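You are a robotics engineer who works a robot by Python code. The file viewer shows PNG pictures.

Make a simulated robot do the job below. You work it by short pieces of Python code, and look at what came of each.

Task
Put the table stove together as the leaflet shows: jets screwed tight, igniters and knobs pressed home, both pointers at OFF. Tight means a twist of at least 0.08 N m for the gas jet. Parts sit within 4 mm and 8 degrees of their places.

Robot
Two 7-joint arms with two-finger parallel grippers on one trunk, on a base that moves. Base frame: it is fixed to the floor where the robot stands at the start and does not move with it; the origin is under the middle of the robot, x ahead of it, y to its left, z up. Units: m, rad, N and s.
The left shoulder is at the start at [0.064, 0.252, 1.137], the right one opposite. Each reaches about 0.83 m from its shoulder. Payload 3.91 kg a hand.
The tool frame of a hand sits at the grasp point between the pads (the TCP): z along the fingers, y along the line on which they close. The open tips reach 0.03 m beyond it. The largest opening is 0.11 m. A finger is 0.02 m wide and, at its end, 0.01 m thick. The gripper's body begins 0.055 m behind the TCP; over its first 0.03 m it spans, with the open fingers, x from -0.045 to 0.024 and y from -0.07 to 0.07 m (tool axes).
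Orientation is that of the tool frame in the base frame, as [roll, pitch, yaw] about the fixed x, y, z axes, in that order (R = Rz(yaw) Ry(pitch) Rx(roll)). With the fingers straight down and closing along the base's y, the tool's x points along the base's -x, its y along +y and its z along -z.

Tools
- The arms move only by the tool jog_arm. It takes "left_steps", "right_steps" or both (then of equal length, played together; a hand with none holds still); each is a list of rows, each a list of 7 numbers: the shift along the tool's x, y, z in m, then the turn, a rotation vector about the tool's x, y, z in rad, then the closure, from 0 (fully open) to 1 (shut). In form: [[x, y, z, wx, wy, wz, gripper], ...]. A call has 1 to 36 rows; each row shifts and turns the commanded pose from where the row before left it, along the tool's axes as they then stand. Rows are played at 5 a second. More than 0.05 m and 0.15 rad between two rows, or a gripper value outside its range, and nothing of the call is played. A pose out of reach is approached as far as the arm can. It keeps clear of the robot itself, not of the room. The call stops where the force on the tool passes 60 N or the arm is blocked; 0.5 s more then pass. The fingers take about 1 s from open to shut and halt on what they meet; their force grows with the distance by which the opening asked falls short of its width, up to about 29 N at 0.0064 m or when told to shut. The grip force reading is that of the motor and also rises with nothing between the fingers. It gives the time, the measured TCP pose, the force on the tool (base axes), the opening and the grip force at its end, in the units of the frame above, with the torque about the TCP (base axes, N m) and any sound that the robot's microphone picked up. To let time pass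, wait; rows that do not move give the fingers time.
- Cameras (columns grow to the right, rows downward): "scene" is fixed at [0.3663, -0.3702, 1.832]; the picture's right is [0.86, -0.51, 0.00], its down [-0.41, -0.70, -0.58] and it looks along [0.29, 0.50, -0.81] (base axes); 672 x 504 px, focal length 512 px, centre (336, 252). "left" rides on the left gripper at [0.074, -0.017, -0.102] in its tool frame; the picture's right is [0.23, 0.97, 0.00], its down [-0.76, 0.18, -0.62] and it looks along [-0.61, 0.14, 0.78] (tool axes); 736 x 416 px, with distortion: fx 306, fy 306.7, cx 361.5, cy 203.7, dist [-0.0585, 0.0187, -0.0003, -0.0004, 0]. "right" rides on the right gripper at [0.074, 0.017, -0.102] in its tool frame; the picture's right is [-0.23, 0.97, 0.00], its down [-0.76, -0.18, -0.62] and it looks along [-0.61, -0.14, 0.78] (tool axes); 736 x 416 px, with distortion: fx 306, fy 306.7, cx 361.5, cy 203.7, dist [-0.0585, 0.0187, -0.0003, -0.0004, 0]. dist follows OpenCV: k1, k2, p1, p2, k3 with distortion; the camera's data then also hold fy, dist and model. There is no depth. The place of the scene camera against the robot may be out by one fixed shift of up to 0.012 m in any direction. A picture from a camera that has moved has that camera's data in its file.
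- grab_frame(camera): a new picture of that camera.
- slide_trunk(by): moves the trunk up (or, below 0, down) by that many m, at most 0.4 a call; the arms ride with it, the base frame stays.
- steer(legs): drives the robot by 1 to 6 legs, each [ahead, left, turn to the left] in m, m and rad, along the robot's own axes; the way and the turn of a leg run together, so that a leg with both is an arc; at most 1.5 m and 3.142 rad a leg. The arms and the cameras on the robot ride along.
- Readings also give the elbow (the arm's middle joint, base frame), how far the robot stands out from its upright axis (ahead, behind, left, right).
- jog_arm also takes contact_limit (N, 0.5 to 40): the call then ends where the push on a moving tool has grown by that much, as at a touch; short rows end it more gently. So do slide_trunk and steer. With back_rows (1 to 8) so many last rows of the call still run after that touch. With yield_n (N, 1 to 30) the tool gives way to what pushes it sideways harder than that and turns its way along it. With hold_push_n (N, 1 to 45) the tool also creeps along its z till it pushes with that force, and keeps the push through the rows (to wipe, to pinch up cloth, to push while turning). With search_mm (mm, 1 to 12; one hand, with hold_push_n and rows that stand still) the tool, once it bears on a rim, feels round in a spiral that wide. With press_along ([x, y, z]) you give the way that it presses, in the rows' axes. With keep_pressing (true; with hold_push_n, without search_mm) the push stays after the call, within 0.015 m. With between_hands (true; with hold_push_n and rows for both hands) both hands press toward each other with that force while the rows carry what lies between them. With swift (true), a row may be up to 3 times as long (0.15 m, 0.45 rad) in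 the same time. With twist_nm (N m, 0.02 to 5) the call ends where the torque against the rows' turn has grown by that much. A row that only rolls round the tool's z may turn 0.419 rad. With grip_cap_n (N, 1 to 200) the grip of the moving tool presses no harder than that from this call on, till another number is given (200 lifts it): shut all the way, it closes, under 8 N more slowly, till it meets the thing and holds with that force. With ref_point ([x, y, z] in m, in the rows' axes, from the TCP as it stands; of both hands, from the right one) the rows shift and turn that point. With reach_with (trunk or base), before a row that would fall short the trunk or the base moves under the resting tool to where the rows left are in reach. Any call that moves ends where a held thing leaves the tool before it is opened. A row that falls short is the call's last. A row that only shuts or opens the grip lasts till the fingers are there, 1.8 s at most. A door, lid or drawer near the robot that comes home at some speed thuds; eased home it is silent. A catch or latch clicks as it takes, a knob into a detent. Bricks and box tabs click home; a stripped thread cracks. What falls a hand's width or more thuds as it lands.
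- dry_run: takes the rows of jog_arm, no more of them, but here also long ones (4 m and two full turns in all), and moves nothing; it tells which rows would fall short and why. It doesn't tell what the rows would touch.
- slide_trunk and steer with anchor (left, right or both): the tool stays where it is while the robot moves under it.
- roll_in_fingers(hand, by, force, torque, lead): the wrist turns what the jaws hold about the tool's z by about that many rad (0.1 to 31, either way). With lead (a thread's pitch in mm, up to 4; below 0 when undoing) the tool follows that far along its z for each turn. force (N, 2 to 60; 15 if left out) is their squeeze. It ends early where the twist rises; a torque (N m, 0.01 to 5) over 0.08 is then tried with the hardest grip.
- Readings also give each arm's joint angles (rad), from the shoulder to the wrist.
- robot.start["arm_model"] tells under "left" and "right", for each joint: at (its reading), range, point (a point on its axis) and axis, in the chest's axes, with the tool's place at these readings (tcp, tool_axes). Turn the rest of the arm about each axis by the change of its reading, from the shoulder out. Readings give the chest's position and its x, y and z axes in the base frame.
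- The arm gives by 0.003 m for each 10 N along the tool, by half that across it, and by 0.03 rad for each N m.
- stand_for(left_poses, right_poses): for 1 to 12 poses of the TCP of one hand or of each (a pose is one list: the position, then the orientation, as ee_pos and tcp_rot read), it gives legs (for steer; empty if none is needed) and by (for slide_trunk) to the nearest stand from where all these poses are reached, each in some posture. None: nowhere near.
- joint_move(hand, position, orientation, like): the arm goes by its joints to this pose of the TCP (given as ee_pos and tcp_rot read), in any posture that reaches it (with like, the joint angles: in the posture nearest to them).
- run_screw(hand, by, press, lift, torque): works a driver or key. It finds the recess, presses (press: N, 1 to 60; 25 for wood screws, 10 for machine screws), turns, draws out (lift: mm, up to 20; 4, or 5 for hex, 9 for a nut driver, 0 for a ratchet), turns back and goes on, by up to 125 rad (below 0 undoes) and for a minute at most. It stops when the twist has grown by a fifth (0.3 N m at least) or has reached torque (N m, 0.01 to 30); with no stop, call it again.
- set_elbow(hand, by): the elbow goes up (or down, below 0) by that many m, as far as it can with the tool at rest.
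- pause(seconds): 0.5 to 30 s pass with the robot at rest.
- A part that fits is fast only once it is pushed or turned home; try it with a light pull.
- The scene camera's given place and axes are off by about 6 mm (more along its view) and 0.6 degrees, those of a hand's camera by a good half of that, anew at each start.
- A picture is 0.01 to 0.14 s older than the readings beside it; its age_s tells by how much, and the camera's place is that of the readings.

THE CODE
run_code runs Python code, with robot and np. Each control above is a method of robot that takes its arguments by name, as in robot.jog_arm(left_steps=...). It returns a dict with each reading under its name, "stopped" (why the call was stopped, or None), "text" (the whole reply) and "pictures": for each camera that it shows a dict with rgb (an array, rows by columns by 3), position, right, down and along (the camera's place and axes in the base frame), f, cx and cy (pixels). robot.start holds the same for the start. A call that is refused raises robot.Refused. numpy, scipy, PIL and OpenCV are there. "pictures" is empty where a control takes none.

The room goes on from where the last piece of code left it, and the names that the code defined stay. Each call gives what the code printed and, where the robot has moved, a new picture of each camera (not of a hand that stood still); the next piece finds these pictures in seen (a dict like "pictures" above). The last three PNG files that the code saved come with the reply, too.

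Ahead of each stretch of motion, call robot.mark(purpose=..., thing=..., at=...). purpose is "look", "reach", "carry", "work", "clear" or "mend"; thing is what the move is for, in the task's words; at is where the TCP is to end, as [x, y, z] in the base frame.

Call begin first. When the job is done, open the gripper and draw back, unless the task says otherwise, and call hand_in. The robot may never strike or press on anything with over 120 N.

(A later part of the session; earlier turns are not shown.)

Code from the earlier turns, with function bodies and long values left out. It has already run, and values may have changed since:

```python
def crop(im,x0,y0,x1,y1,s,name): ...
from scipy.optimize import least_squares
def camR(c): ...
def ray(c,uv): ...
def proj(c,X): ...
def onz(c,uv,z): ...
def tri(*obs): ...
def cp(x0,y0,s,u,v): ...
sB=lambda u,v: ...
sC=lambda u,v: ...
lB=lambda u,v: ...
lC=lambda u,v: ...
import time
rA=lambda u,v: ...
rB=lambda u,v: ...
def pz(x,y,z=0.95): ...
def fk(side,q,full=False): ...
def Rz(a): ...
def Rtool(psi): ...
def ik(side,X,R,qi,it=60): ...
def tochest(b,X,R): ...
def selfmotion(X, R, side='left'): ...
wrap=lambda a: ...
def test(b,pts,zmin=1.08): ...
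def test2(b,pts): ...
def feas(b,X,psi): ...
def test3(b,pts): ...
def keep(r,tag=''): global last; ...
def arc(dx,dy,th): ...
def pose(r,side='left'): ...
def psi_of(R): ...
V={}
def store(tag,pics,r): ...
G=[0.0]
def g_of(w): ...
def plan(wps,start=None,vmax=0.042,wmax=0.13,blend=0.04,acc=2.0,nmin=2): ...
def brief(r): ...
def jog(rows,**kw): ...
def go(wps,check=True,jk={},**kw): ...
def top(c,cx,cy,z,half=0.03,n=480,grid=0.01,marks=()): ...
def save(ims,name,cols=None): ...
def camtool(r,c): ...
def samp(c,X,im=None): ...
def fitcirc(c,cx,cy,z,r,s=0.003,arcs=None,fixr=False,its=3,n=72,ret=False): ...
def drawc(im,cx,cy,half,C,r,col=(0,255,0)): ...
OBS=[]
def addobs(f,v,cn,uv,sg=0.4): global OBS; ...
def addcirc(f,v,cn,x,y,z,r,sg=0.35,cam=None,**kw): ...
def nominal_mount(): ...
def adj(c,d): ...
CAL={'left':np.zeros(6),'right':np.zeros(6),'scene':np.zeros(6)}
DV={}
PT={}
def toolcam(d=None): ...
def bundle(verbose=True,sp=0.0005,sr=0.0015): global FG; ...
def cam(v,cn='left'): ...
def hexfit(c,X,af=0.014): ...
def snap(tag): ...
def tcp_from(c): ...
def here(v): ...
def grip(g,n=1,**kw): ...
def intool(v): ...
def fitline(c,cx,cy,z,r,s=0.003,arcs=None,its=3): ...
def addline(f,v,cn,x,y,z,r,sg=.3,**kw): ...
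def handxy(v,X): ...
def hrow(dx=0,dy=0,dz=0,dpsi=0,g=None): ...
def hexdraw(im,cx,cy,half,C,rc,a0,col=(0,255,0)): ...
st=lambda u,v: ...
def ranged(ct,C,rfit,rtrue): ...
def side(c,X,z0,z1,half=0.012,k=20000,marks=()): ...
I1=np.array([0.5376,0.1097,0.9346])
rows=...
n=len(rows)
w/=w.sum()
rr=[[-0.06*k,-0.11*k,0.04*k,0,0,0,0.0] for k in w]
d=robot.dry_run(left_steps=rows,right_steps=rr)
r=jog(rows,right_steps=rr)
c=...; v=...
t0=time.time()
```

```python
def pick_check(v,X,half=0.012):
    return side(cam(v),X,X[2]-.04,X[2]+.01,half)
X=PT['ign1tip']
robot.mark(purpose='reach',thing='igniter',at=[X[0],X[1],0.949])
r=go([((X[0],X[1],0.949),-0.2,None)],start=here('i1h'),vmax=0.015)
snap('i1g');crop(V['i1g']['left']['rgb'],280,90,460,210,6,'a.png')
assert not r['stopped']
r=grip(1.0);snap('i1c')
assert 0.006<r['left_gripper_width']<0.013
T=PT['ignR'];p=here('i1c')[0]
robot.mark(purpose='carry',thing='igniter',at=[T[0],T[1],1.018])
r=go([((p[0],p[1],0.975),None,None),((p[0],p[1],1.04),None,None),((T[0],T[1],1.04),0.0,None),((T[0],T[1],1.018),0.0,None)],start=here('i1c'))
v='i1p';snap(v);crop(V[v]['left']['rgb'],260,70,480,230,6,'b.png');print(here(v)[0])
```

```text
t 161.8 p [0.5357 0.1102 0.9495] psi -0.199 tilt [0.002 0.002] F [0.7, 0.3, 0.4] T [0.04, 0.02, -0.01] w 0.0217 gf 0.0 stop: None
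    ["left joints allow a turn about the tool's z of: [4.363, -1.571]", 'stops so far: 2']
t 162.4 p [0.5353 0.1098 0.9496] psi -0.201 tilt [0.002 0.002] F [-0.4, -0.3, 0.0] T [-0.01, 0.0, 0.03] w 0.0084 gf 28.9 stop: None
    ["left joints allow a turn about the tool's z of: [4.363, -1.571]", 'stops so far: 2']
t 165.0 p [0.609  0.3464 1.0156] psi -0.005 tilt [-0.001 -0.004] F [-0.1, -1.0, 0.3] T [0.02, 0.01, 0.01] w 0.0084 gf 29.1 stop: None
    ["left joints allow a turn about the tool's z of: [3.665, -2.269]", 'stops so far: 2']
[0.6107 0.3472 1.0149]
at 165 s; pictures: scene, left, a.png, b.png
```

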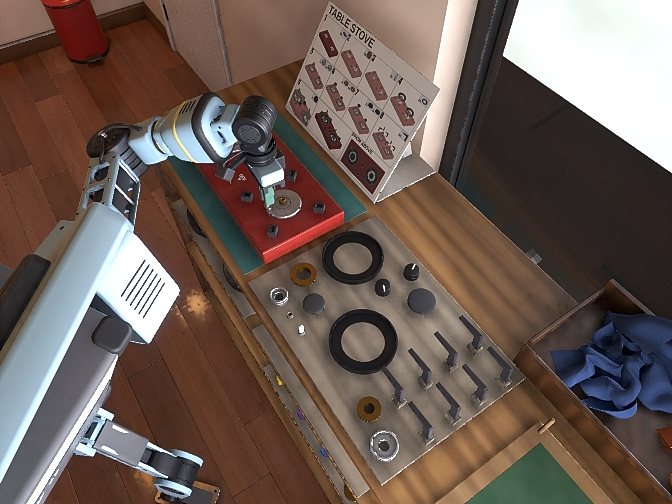

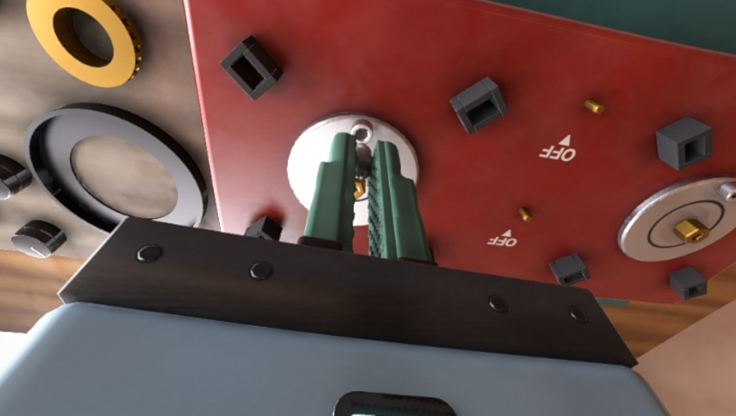

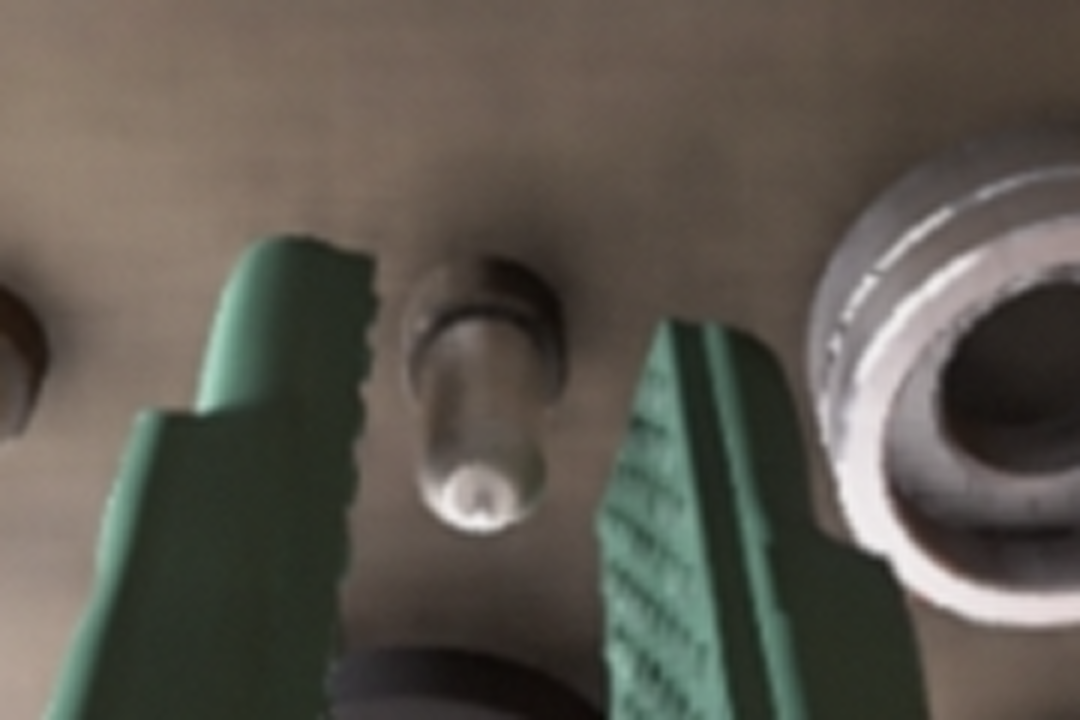

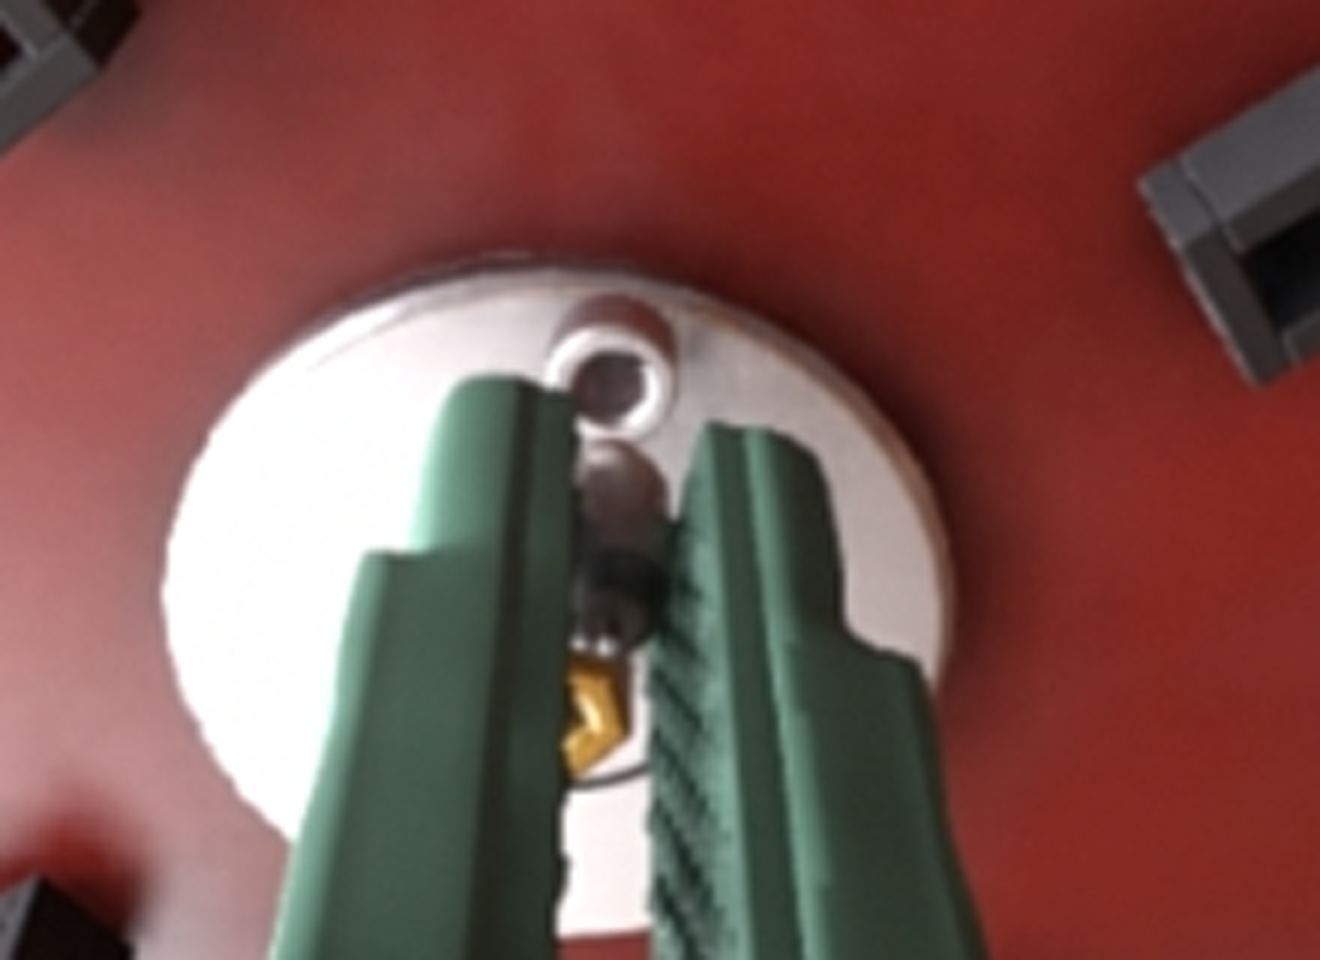

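```python
def fix(v,verbose=True,sp=0.0007,sr=0.0015):
    ob=[o for o in OBS if o[1]==v and o[2]=='left' and o[0] in PT]
    def res(d):
        c=adj(V[v]['left'],CAL['left']+d)
        return np.concatenate([(proj(c,PT[o[0]])-o[3])/np.hypot(o[4],0.35) for o in ob]+[d/np.r_[[sp]*3,[sr]*3]])
    so=least_squares(res,np.zeros(6),loss='soft_l1',f_scale=2,x_scale=1e-3);DV[(v,'left')]=so.x
    if verbose: print('fix',v,len(ob),so.x,'cost %.1f'%so.cost,'tcp',here(v)[0])
v='i1p';c=cam(v)
addcirc('crownL',v,'left',*PT['crownL'],.0157,s=.002,cam=c);addcirc('ringA',v,'left',*PT['ringA'],.0427,s=.003,cam=c);addline('seatL',v,'left',*PT['seatL'],.0235,arcs=[(-200,20)])
addobs('ignR',v,'left',cp(260,70,6,609,381),.35)
fix(v);print('socket in hand',handxy(v,PT['ignR']),handxy(v,onz(cam(v),cp(260,70,6,609,381),PT['ignR'][2])))
v='i1g';c=cam(v);addcirc('baseS',v,'left',*PT['baseS'],.0188,s=.002,cam=c,arcs=[(-90,90)]);addcirc('crownL',v,'left',*PT['crownL'],.0157,s=.002,cam=c);addobs('ign1tip',v,'left',cp(280,90,6,481,496),.4);fix(v)
print('igniter in hand',handxy(v,PT['ign1tip']))
save([side(intool(k),[0,0,0],-.065,-.005,.012,16000) for k in ['i1g','i1c','i1p']],'a.png')
```

```text
crownL i1p left [0.6053 0.1788 0.9231] r 0.0155 e 0.00008 frac 1.00
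ringA i1p left [0.7201 0.1676 0.911 ] r 0.0423 e 0.00015 frac 0.90
seatL i1p left [0.6306 0.5967 0.9562] r 0.0232 e 0.00005 frac 1.00
fix i1p 4 [-0.0003  0.0003 -0.0015  0.0001 -0.0001  0.0003] cost 3.2 tcp [0.6101 0.3468 1.0162]
socket in hand [ 0.0006 -0.0004 -0.0538] [ 0.0004 -0.0004 -0.0538]
baseS i1g left [0.5363 0.1565 0.9257] r 0.0189 e 0.00012 frac 0.89
crownL i1g left [0.6052 0.1782 0.9231] r 0.0153 e 0.00021 frac 0.71
fix i1g 3 [-0.0002 -0.0003  0.0004  0.0001 -0.0006  0.0005] cost 1.8 tcp [0.5368 0.1101 0.9489]
igniter in hand [ 0.0004 -0.0006 -0.0142]
at 165 s; pictures: a.png
```

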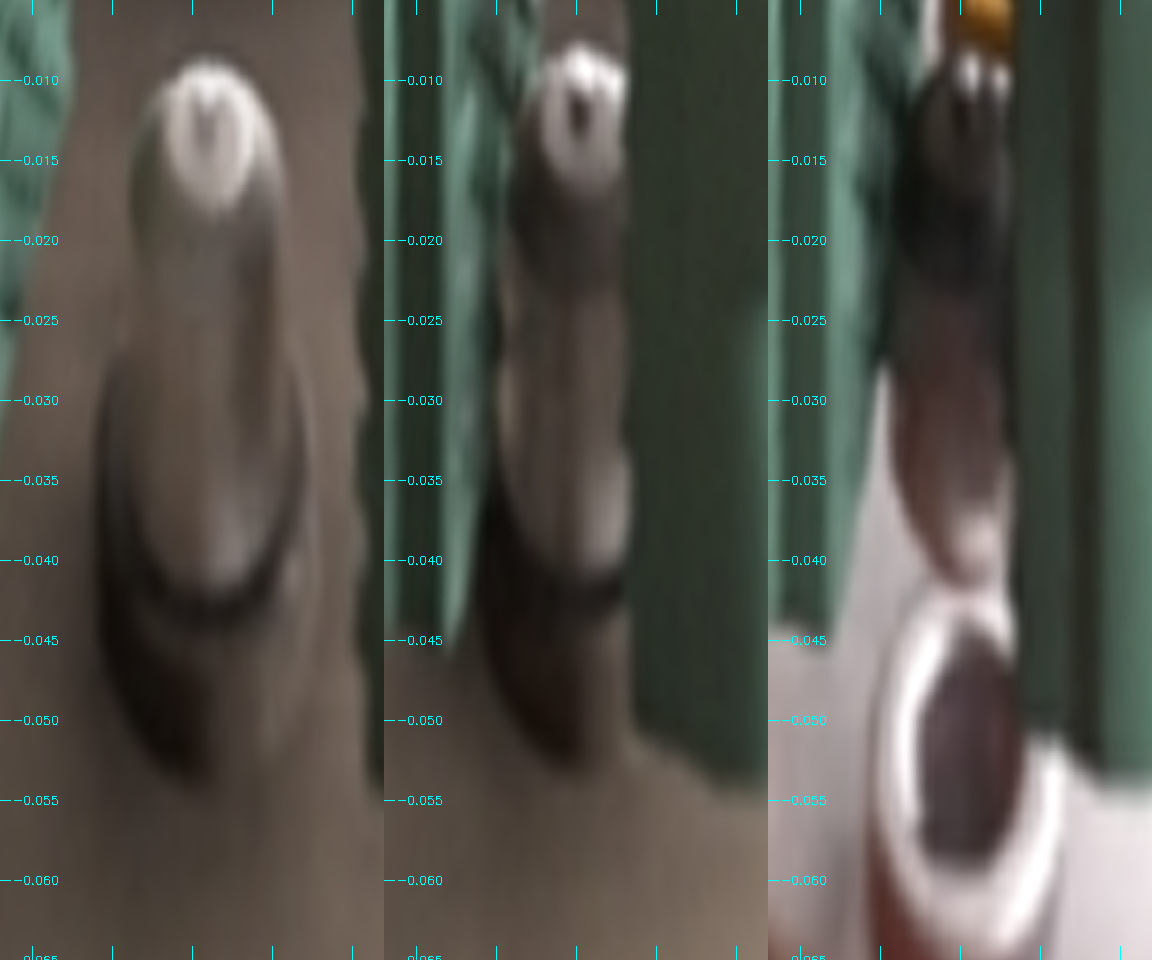

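```python
robot.mark(purpose='carry',thing='igniter',at=[0.611,0.346,0.997])
r=jog([hrow(-.0001,-.0004,-.005),hrow(dz=-.004)]+[hrow(dz=-.002)]*7,contact_limit=4)
v='i1t';snap(v);print(here(v)[0]);save([side(intool(k),[0,0,0],-.065,-.005,.012,16000) for k in ['i1p',v]],'a.png')
```

```text
t 166.8 p [0.6107 0.3482 1.0013] psi -0.005 tilt [-0.001 -0.004] F [-0.1, 0.0, -0.5] T [0.07, 0.0, 0.0] w 0.0086 gf 29.1 stop: stopped in row 7 (left hand): the force on the tool changed by as much as was asked; the commanded pose now lies on the row's line, as far along as the tool got
    ["left joints allow a turn about the tool's z of: [3.665, -2.269]", 'stops so far: 2', "stopped in row 7 (left hand): the force on the tool changed by as much as was asked; the commanded pose now lies on the row's line, as far along as the tool got"]
[0.6094 0.347  1.0016]
at 167 s; pictures: scene, left, a.png
```

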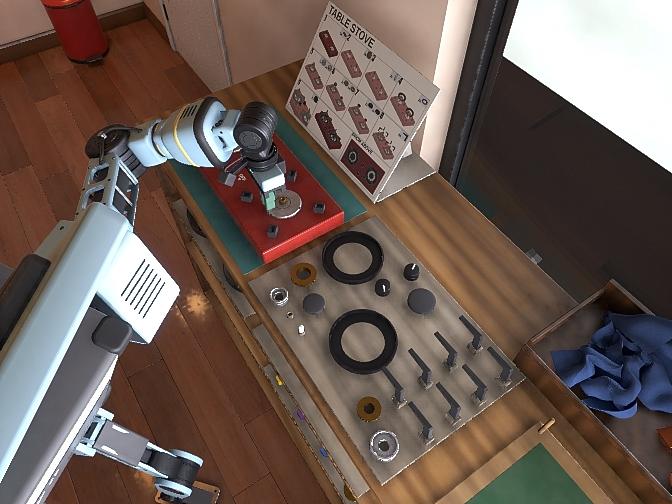

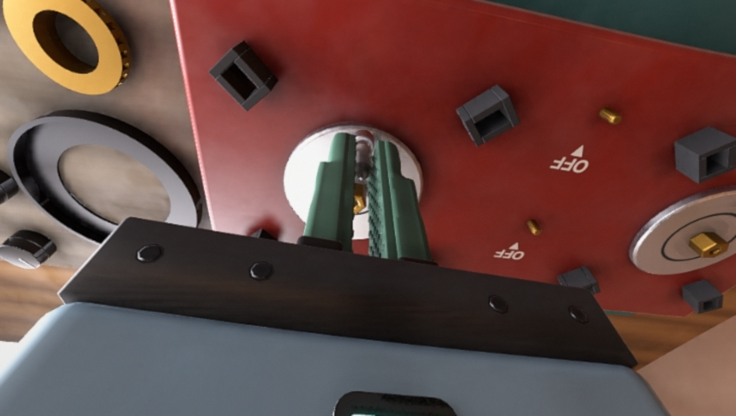

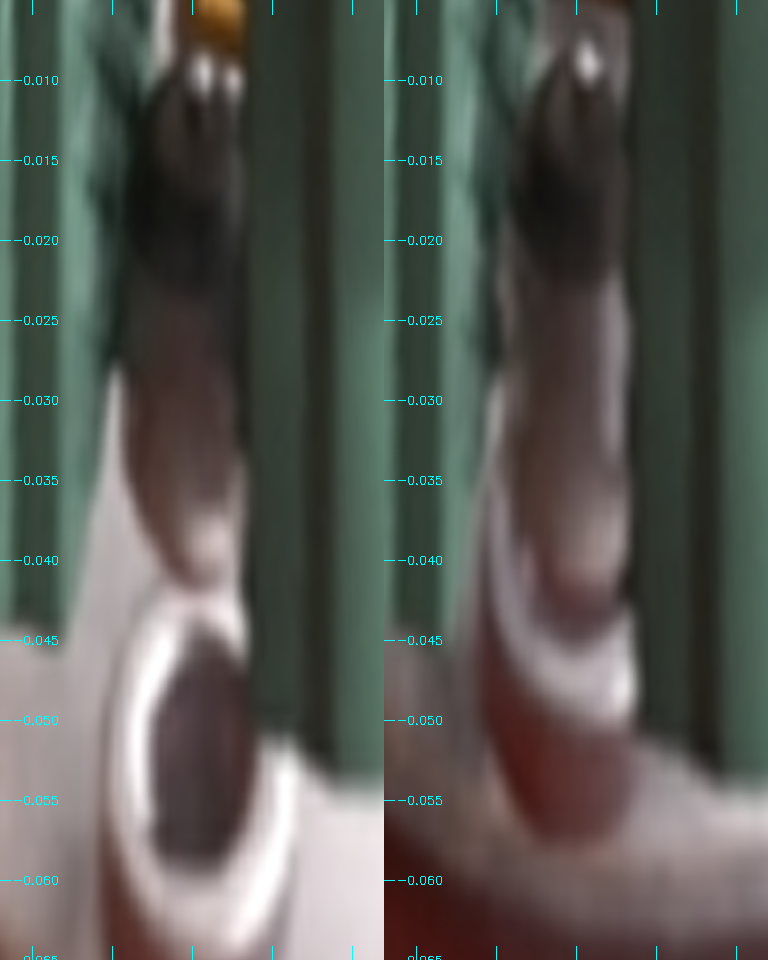

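```python
robot.mark(purpose='work',thing='igniter',at=[0.611,0.346,0.995])
r=jog([hrow()]*4,hold_push_n=22,search_mm=2)
v='i1u';snap(v);print(here(v)[0]);save([side(intool(k),[0,0,0],-.065,-.005,.012,16000) for k in ['i1t',v]],'a.png')
```

```text
t 171.8 p [0.6106 0.3475 0.997 ] psi -0.004 tilt [-0.001 -0.001] F [-3.3, -0.3, 1.9] T [-0.02, 0.09, -0.03] w 0.0086 gf 28.8 stop: stopped in row 4 (left hand): it sank and bears again, or is held from two sides; the commanded pose is now the measured one
    ["left joints allow a turn about the tool's z of: [3.665, -2.269]", 'the left tool went since the first touch: [0.0001, 0.0003, -0.0041]', 'heard: snap', 'stops so far: 2', 'stopped in row 4 (left hand): it sank and bears again, or is held from two sides; the commanded pose is now the measured one']
[0.6109 0.3458 0.996 ]
at 172 s; pictures: scene, left, a.png
```

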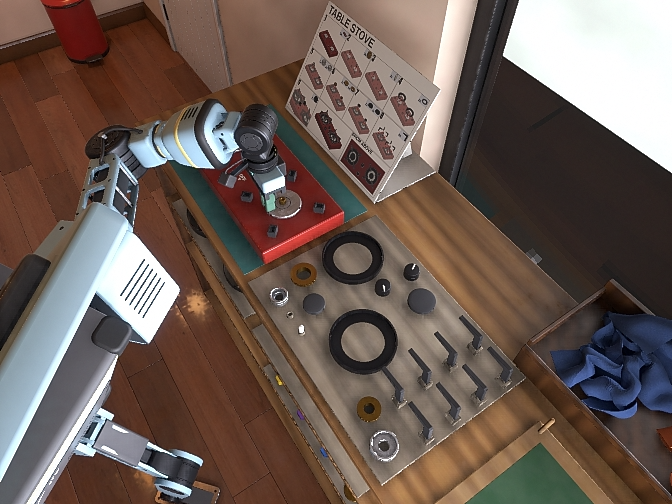

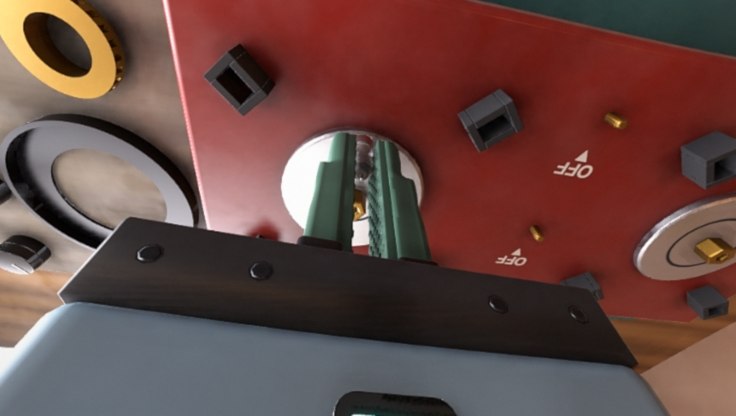

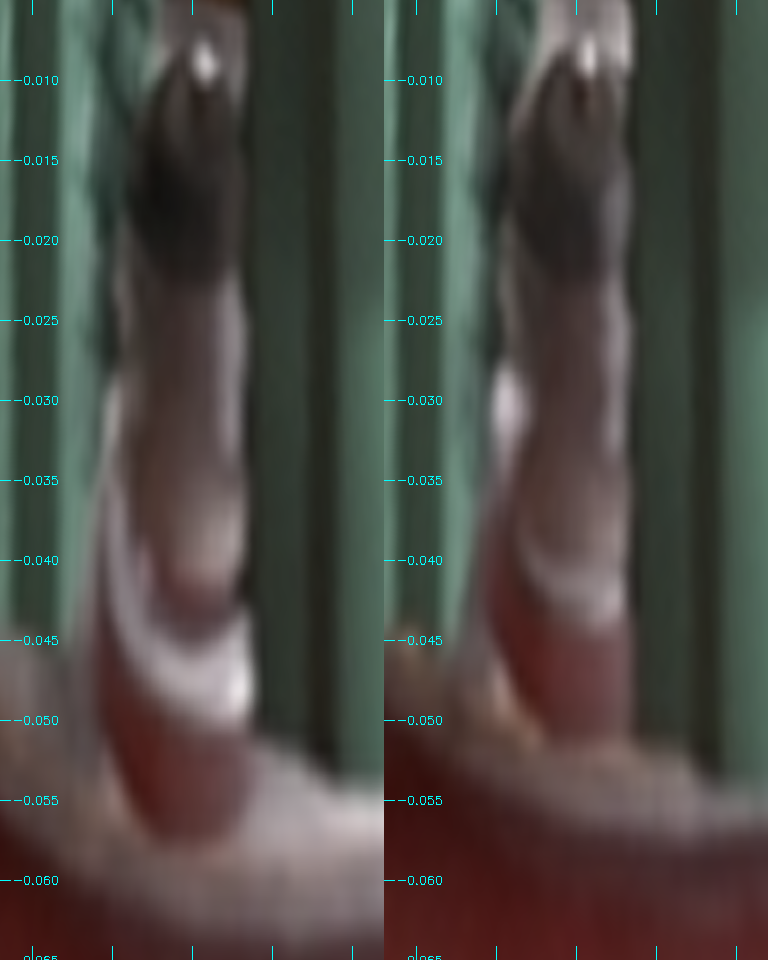

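```python
r=jog([hrow(-.0003,0,.001),hrow(dz=.0008),hrow(),hrow(),hrow()])
```

```text
t 172.9 p [0.6106 0.3475 0.997 ] psi -0.004 tilt [-0.001 -0.001] F [-3.7, -1.4, -1.2] T [-0.02, 0.12, -0.02] w 0.0086 gf 29.3 stop: None
    ["left joints allow a turn about the tool's z of: [3.665, -2.269]", 'stops so far: 2']
at 173 s; pictures: scene
```

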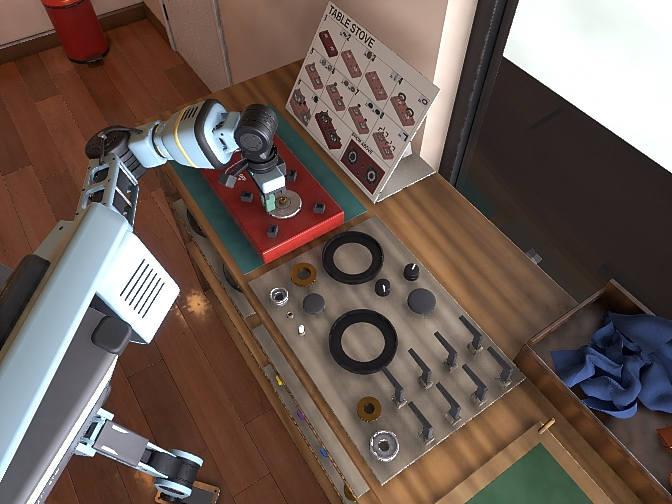

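```python
r=jog([hrow(-.0003,0,.001),hrow(),hrow(),hrow()])
assert r['left_ft_force'][2]<-2.2
robot.mark(purpose='clear',thing='igniter',at=[0.611,0.346,1.04])
p,R=pose(last);gI=g_of(0.021)
X=PT['ign2tip']
def leave(g,wps,start,n=2,jk={},**kw):
    """open, then flow on through wps in the same call"""
    g0=G[0];G[0]=g;rows=[hrow(g=g)]*n+plan(wps,start=start,**kw);G[0]=g0
    assert len(rows)<=36,len(rows)
    d=robot.dry_run(left_steps=rows)
    if 'every row is in reach' not in d['text']: print('DRY',d['text']);raise RuntimeError('dry')
    return jog(rows,**jk)
r=grip(gI);snap('i1o');save(side(intool('i1o'),[0,0,0],-.065,-.005,.012,16000),'b.png')
robot.mark(purpose='reach',thing='igniter',at=[X[0],X[1],0.98])
p,R=here('i1o')
r=go([((p[0],p[1],1.045),None,None),((X[0],X[1]+.01,1.035),-0.2,None),((X[0],X[1],0.98),-0.2,None)],start=(p,R))
v='i2h';snap(v);c=cam(v)
addcirc('baseS',v,'left',*PT['baseS'],.0188,s=.002,cam=c,arcs=[(-40,140)]);addcirc('crownL',v,'left',*PT['crownL'],.0157,s=.002,cam=c);addcirc('crownS',v,'left',*PT['crownS'],.0094,s=.002,cam=c);fix(v)
print(handxy(v,X));save([side(cam(v),X,.895,.945),top(cam(v),*X,.012,480,.005,marks=[X]).repeat(1,0)[:480]][0],'a.png')
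```

```text
t 173.8 p [0.6105 0.3475 0.997 ] psi -0.004 tilt [-0.002 -0.002] F [-1.3, -1.8, -2.4] T [-0.09, 0.07, 0.03] w 0.0086 gf 29.1 stop: None
    ["left joints allow a turn about the tool's z of: [3.665, -2.269]", 'stops so far: 2']
t 174.4 p [0.6109 0.3473 0.9977] psi -0.004 tilt [-0.002 -0.002] F [-0.5, -0.1, -0.2] T [0.0, 0.01, 0.02] w 0.0206 gf 0.1 stop: None
    ["left joints allow a turn about the tool's z of: [3.665, -2.269]", 'stops so far: 2']
t 177.0 p [0.5438 0.0635 0.979 ] psi -0.203 tilt [-0.001 -0.002] F [-0.2, -0.2, 0.0] T [0.01, 0.0, 0.01] w 0.0206 gf 0.1 stop: None
    ["left joints allow a turn about the tool's z of: [4.363, -1.396]", 'stops so far: 2']
baseS i2h left [0.5364 0.1554 0.9257] r 0.0191 e 0.00008 frac 1.00
crownL i2h left [0.6058 0.177  0.9231] r 0.0157 e 0.00008 frac 0.99
crownS i2h left [ 0.5719 -0.1389  0.9228] r 0.0095 e 0.00011 frac 0.99
fix i2h 3 [ 0.0009 -0.0004  0.0012  0.0003  0.0017 -0.0008] cost 3.6 tcp [0.5427 0.0636 0.9793]
[-0.0031  0.0003 -0.0443]
at 177 s; pictures: scene, left, b.png, a.png
```

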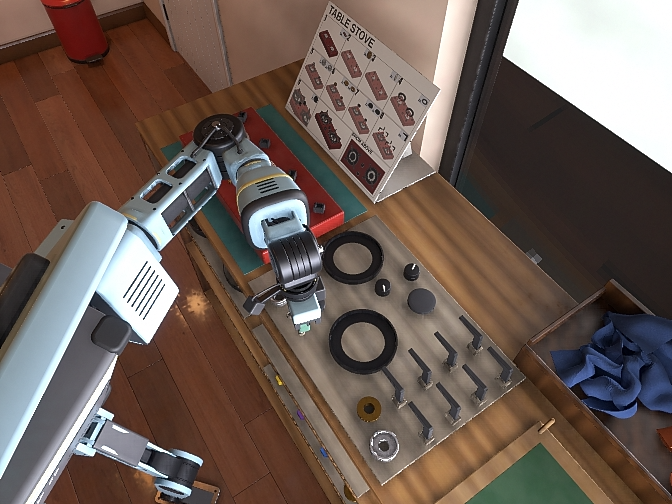

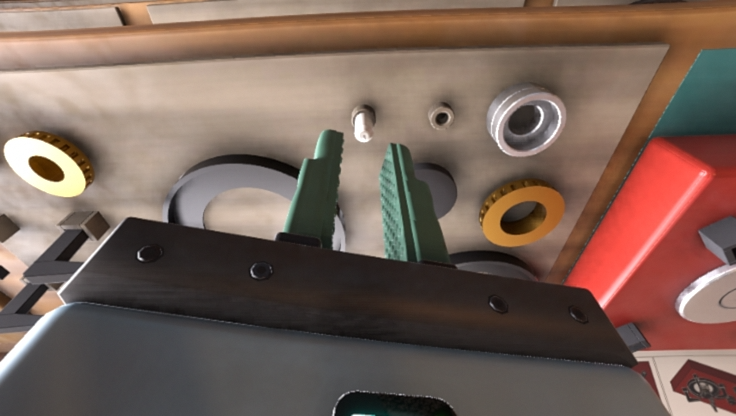

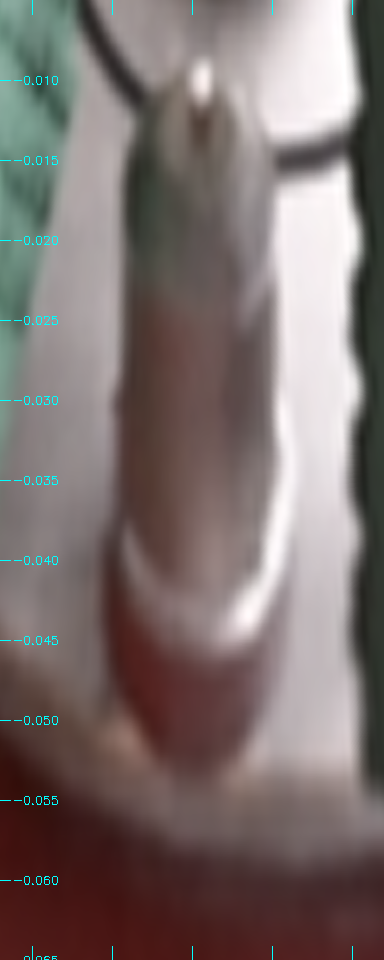

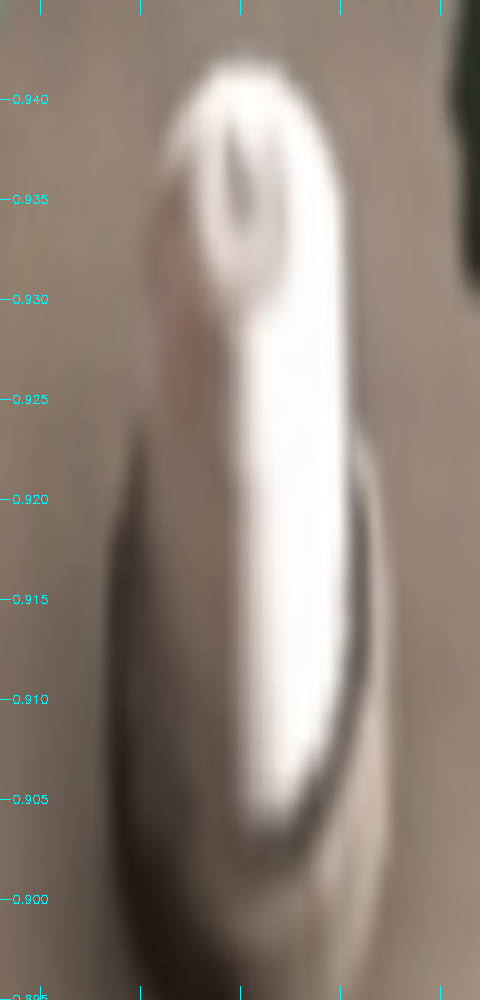

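```python
robot.mark(purpose='reach',thing='igniter',at=[X[0],X[1],0.949])
r=go([((X[0],X[1],0.968),-0.2,None),((X[0],X[1],0.949),-0.2,None)],start=here('i2h'),vmax=0.015)
v='i2g';snap(v);c=cam(v)
addcirc('baseS',v,'left',*PT['baseS'],.0188,s=.002,cam=c,arcs=[(-40,140)]);addcirc('crownL',v,'left',*PT['crownL'],.0157,s=.002,cam=c);fix(v)
h=handxy(v,X);print(h)
a_=side(intool(v),[0,0,0],-.065,-.005,.012,16000)
assert not r['stopped'] and np.abs(h[:2]).max()<0.0016
r=grip(1.0);snap('i2c')
assert 0.006<r['left_gripper_width']<0.013
T=PT['ignL'];p,R=here(v)
robot.mark(purpose='carry',thing='igniter',at=[T[0],T[1],1.018])
r=go([((p[0],p[1],0.975),None,None),((p[0],p[1],1.045),None,None),((0.6,0.25,1.05),None,None),((T[0],T[1],1.045),0.0,None),((T[0],T[1],1.018),0.0,None)],start=(p,R))
v='i2p';snap(v);crop(V[v]['left']['rgb'],260,70,480,230,6,'b.png');print(here(v)[0])
save([a_]+[side(intool(k),[0,0,0],-.065,-.005,.012,16000) for k in ['i2c',v,'i1p']],'a.png')
```

```text
t 178.3 p [0.538  0.0678 0.9489] psi -0.203 tilt [-0.001 -0.002] F [0.0, -0.4, -0.3] T [0.01, 0.01, 0.02] w 0.0206 gf 0.1 stop: None
    ["left joints allow a turn about the tool's z of: [4.363, -1.396]", 'stops so far: 2']
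baseS i2g left [0.536  0.1556 0.9257] r 0.0189 e 0.00005 frac 1.00
crownL i2g left [0.6051 0.177  0.9231] r 0.0156 e 0.00009 frac 0.96
fix i2g 2 [ 0.0003 -0.0001 -0.0001  0.0001  0.0002 -0.    ] cost 0.1 tcp [0.538  0.0669 0.9493]
[ 0.0023 -0.002  -0.0143]
Traceback (most recent call last):
  File "code56", line 8, in <module>
    assert not r['stopped'] and np.abs(h[:2]).max()<0.0016
           ^^^^^^^^^^^^^^^^^^^^^^^^^^^^^^^^^^^^^^^^^^^^^^^
AssertionError
at 178 s; pictures: scene, left
```

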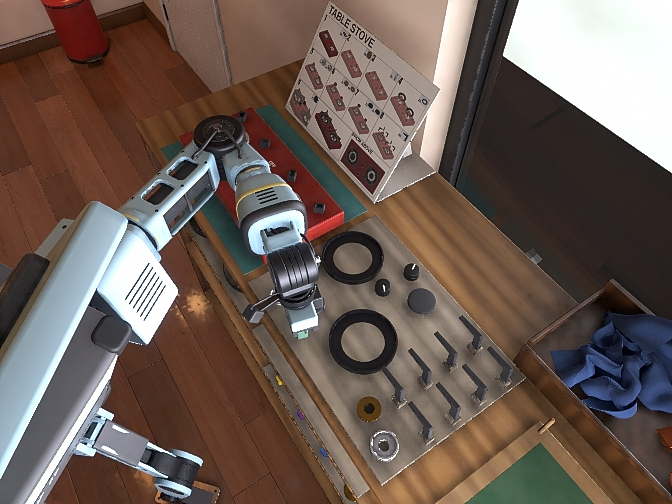

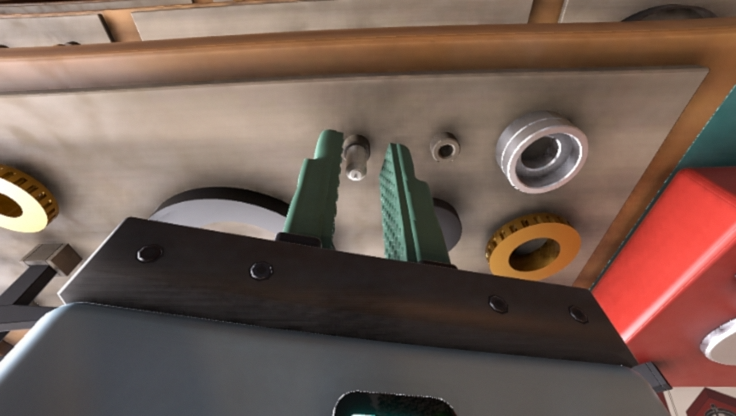

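```python
r=jog([hrow(0.002,-0.0019,0),hrow(g=1.0)]);v='i2c';snap(v);c=cam(v)
addcirc('baseS',v,'left',*PT['baseS'],.0188,s=.002,cam=c,arcs=[(-40,140)]);addcirc('crownL',v,'left',*PT['crownL'],.0157,s=.002,cam=c);fix(v)
print(handxy(v,X))
assert 0.006<r['left_gripper_width']<0.013
T=PT['ignL'];p,R=here(v)
robot.mark(purpose='carry',thing='igniter',at=[T[0],T[1],1.018])
r=go([((p[0],p[1],0.975),None,None),((p[0],p[1],1.045),None,None),((0.6,0.25,1.05),None,None),((T[0],T[1],1.045),0.0,None),((T[0],T[1],1.018),0.0,None)],start=(p,R))
v='i2p';snap(v);crop(V[v]['left']['rgb'],260,70,480,230,6,'b.png');print(here(v)[0])
save([side(intool(k),[0,0,0],-.065,-.005,.012,16000) for k in ['i2c',v,'i1p']],'a.png')
```

```text
t 179.0 p [0.5409 0.0638 0.9489] psi -0.194 tilt [ 0.    -0.002] F [1.3, 0.3, 0.5] T [0.04, 0.02, -0.02] w 0.0083 gf 29.2 stop: None
    ["left joints allow a turn about the tool's z of: [4.363, -1.396]", 'stops so far: 2']
baseS i2c left [0.537  0.1565 0.9257] r 0.0171 e 0.00023 frac 0.67
crownL i2c left [0.604  0.1777 0.9231] r 0.0156 e 0.00012 frac 1.00
fix i2c 2 [-0.0006 -0.0004 -0.0006 -0.0001 -0.0005  0.0004] cost 5.8 tcp [0.5386 0.0633 0.9493]
[ 0.001   0.0014 -0.0144]
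t 182.9 p [0.5985 0.597  1.0218] psi -0.001 tilt [0.005 0.001] F [0.0, -0.3, -0.4] T [0.03, -0.03, 0.0] w 0.0083 gf 28.8 stop: None
    ["left joints allow a turn about the tool's z of: [2.793, -3.142]", 'stops so far: 2']
[0.6004 0.5979 1.0216]
at 183 s; pictures: scene, left, b.png, a.png
```

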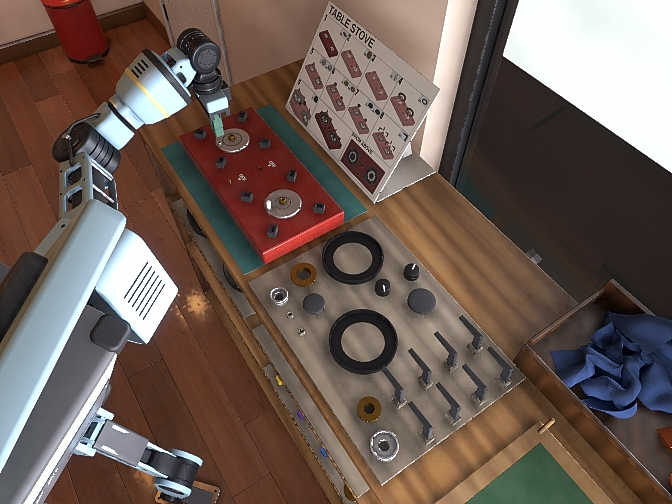

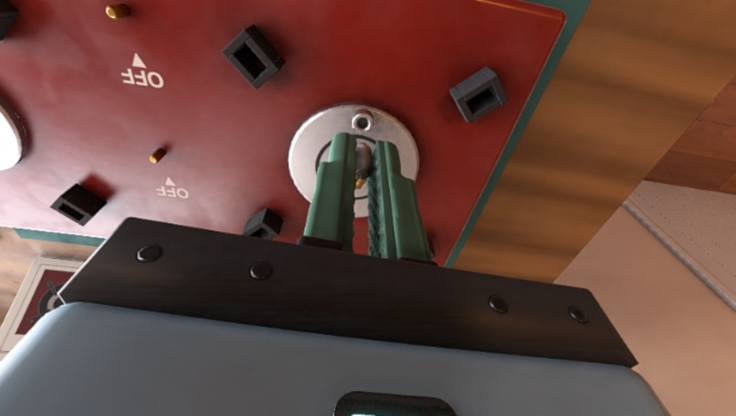

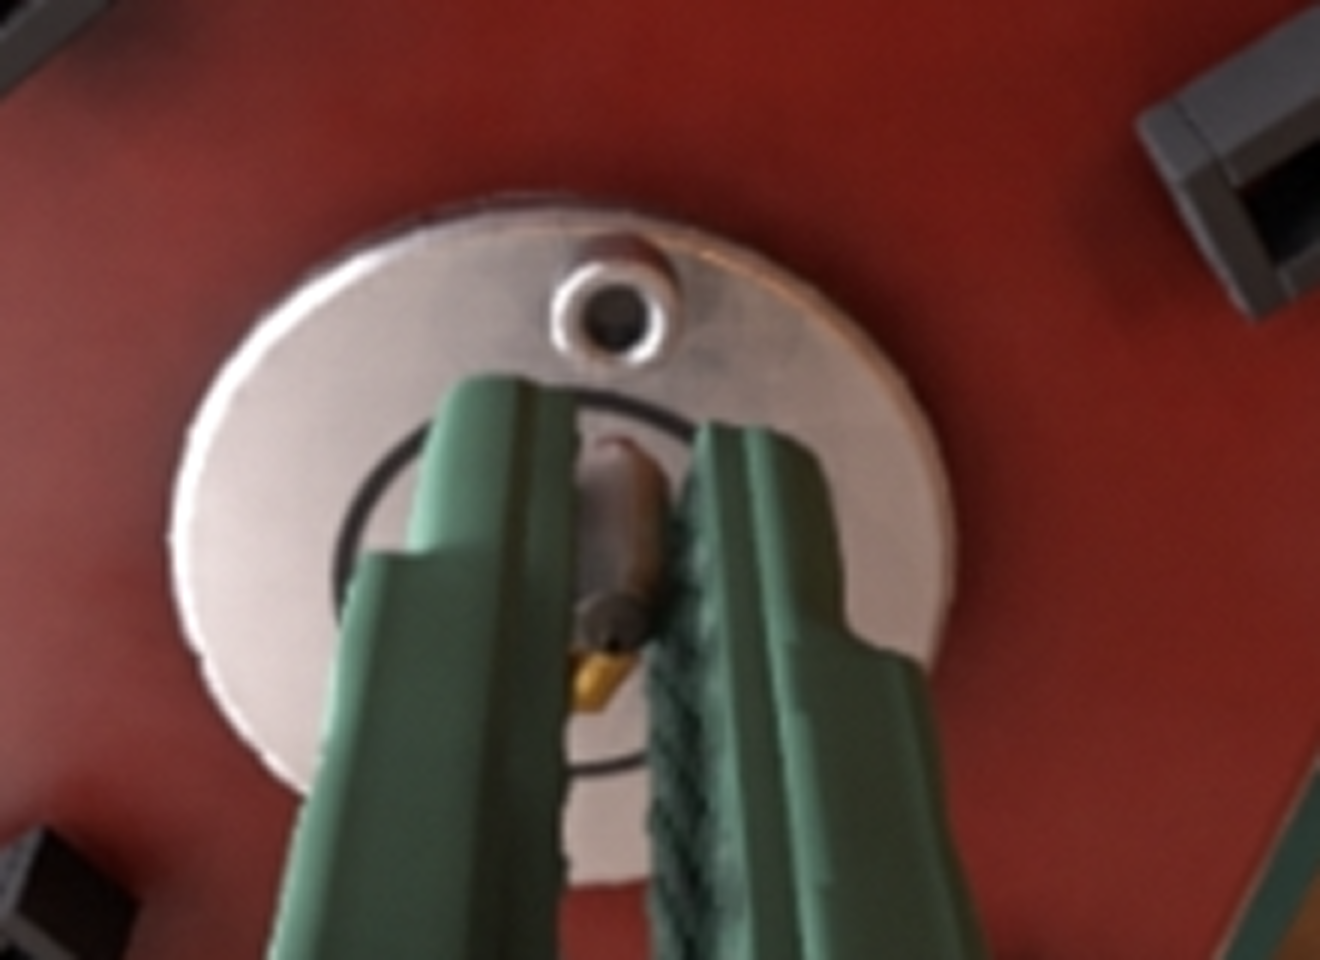

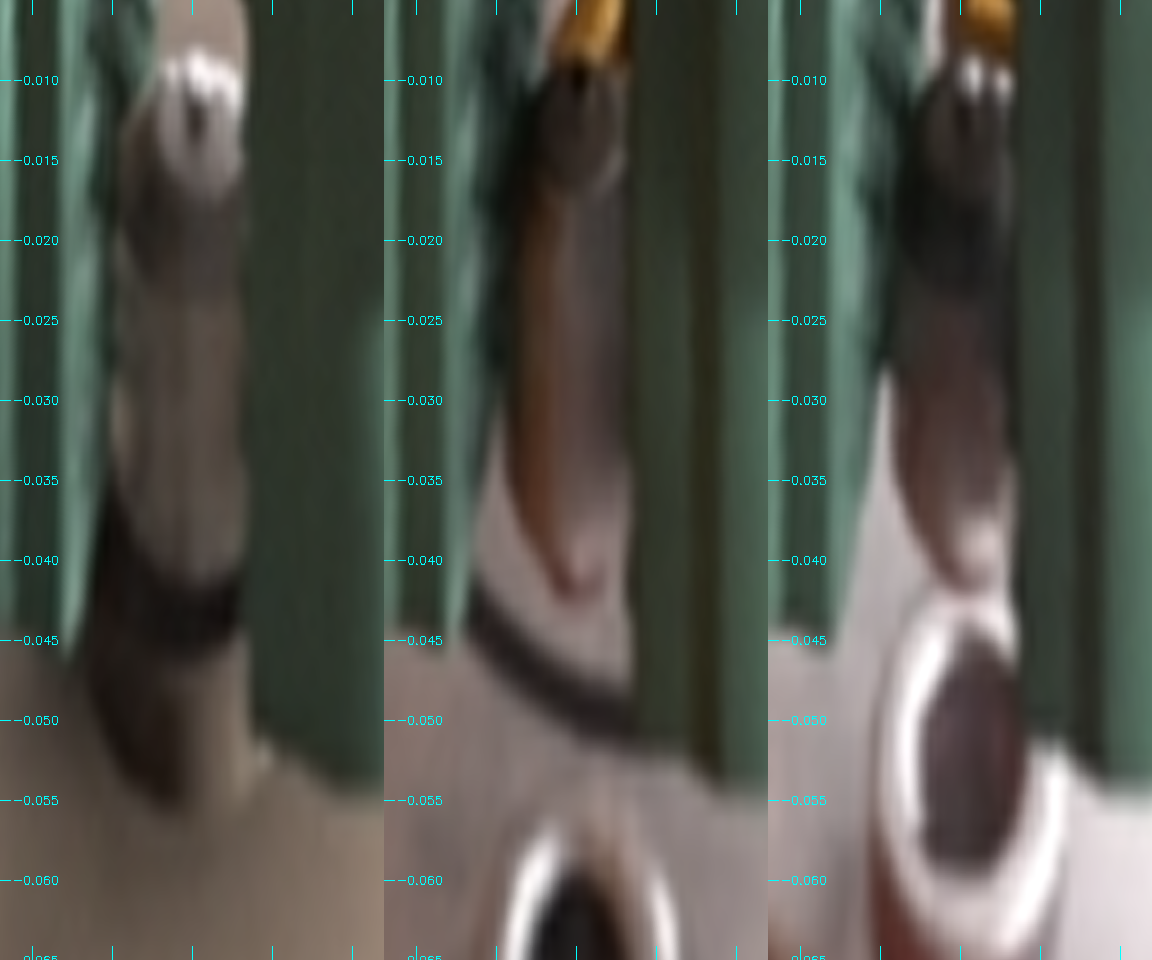

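```python
v='i2p'
addline('seatL',v,'left',*PT['seatL'],.0235,arcs=[(120,240),(-8,8)]);addobs('ignL',v,'left',cp(260,70,6,613,315),.35)
addobs('spF',v,'left',(154,160),.6)
fix(v);h=handxy(v,PT['ignL']);h2=handxy(v,onz(cam(v),cp(260,70,6,613,315),PT['ignL'][2]));print(h,h2)
r=jog([hrow(h2[0]-.0006,h2[1],-.005),hrow(dz=-.006),hrow(dz=-.004)])
v='i2q';snap(v);print(here(v)[0])
save([side(intool(k),[0,0,0],-.065,-.005,.012,16000) for k in [v,'i1p','i1t']],'a.png');crop(V[v]['left']['rgb'],260,70,480,230,6,'b.png')
```

```text
seatL i2p left [0.6319 0.5991 0.9562] r 0.0236 e 0.00007 frac 0.50
fix i2p 2 [-0.0004 -0.0006  0.0001  0.0006 -0.0002 -0.0001] cost 1.6 tcp [0.6    0.5974 1.0211]
[-0.0041 -0.0014 -0.0579] [-0.0043 -0.0013 -0.0579]
t 183.8 p [0.5955 0.5962 1.0047] psi -0.001 tilt [ 0.005 -0.001] F [1.1, 0.6, 0.1] T [-0.01, 0.04, 0.0] w 0.0083 gf 28.9 stop: None
    ["left joints allow a turn about the tool's z of: [2.793, -3.142]", 'stops so far: 2']
[0.5953 0.5949 1.0058]
at 184 s; pictures: scene, left, a.png, b.png
```

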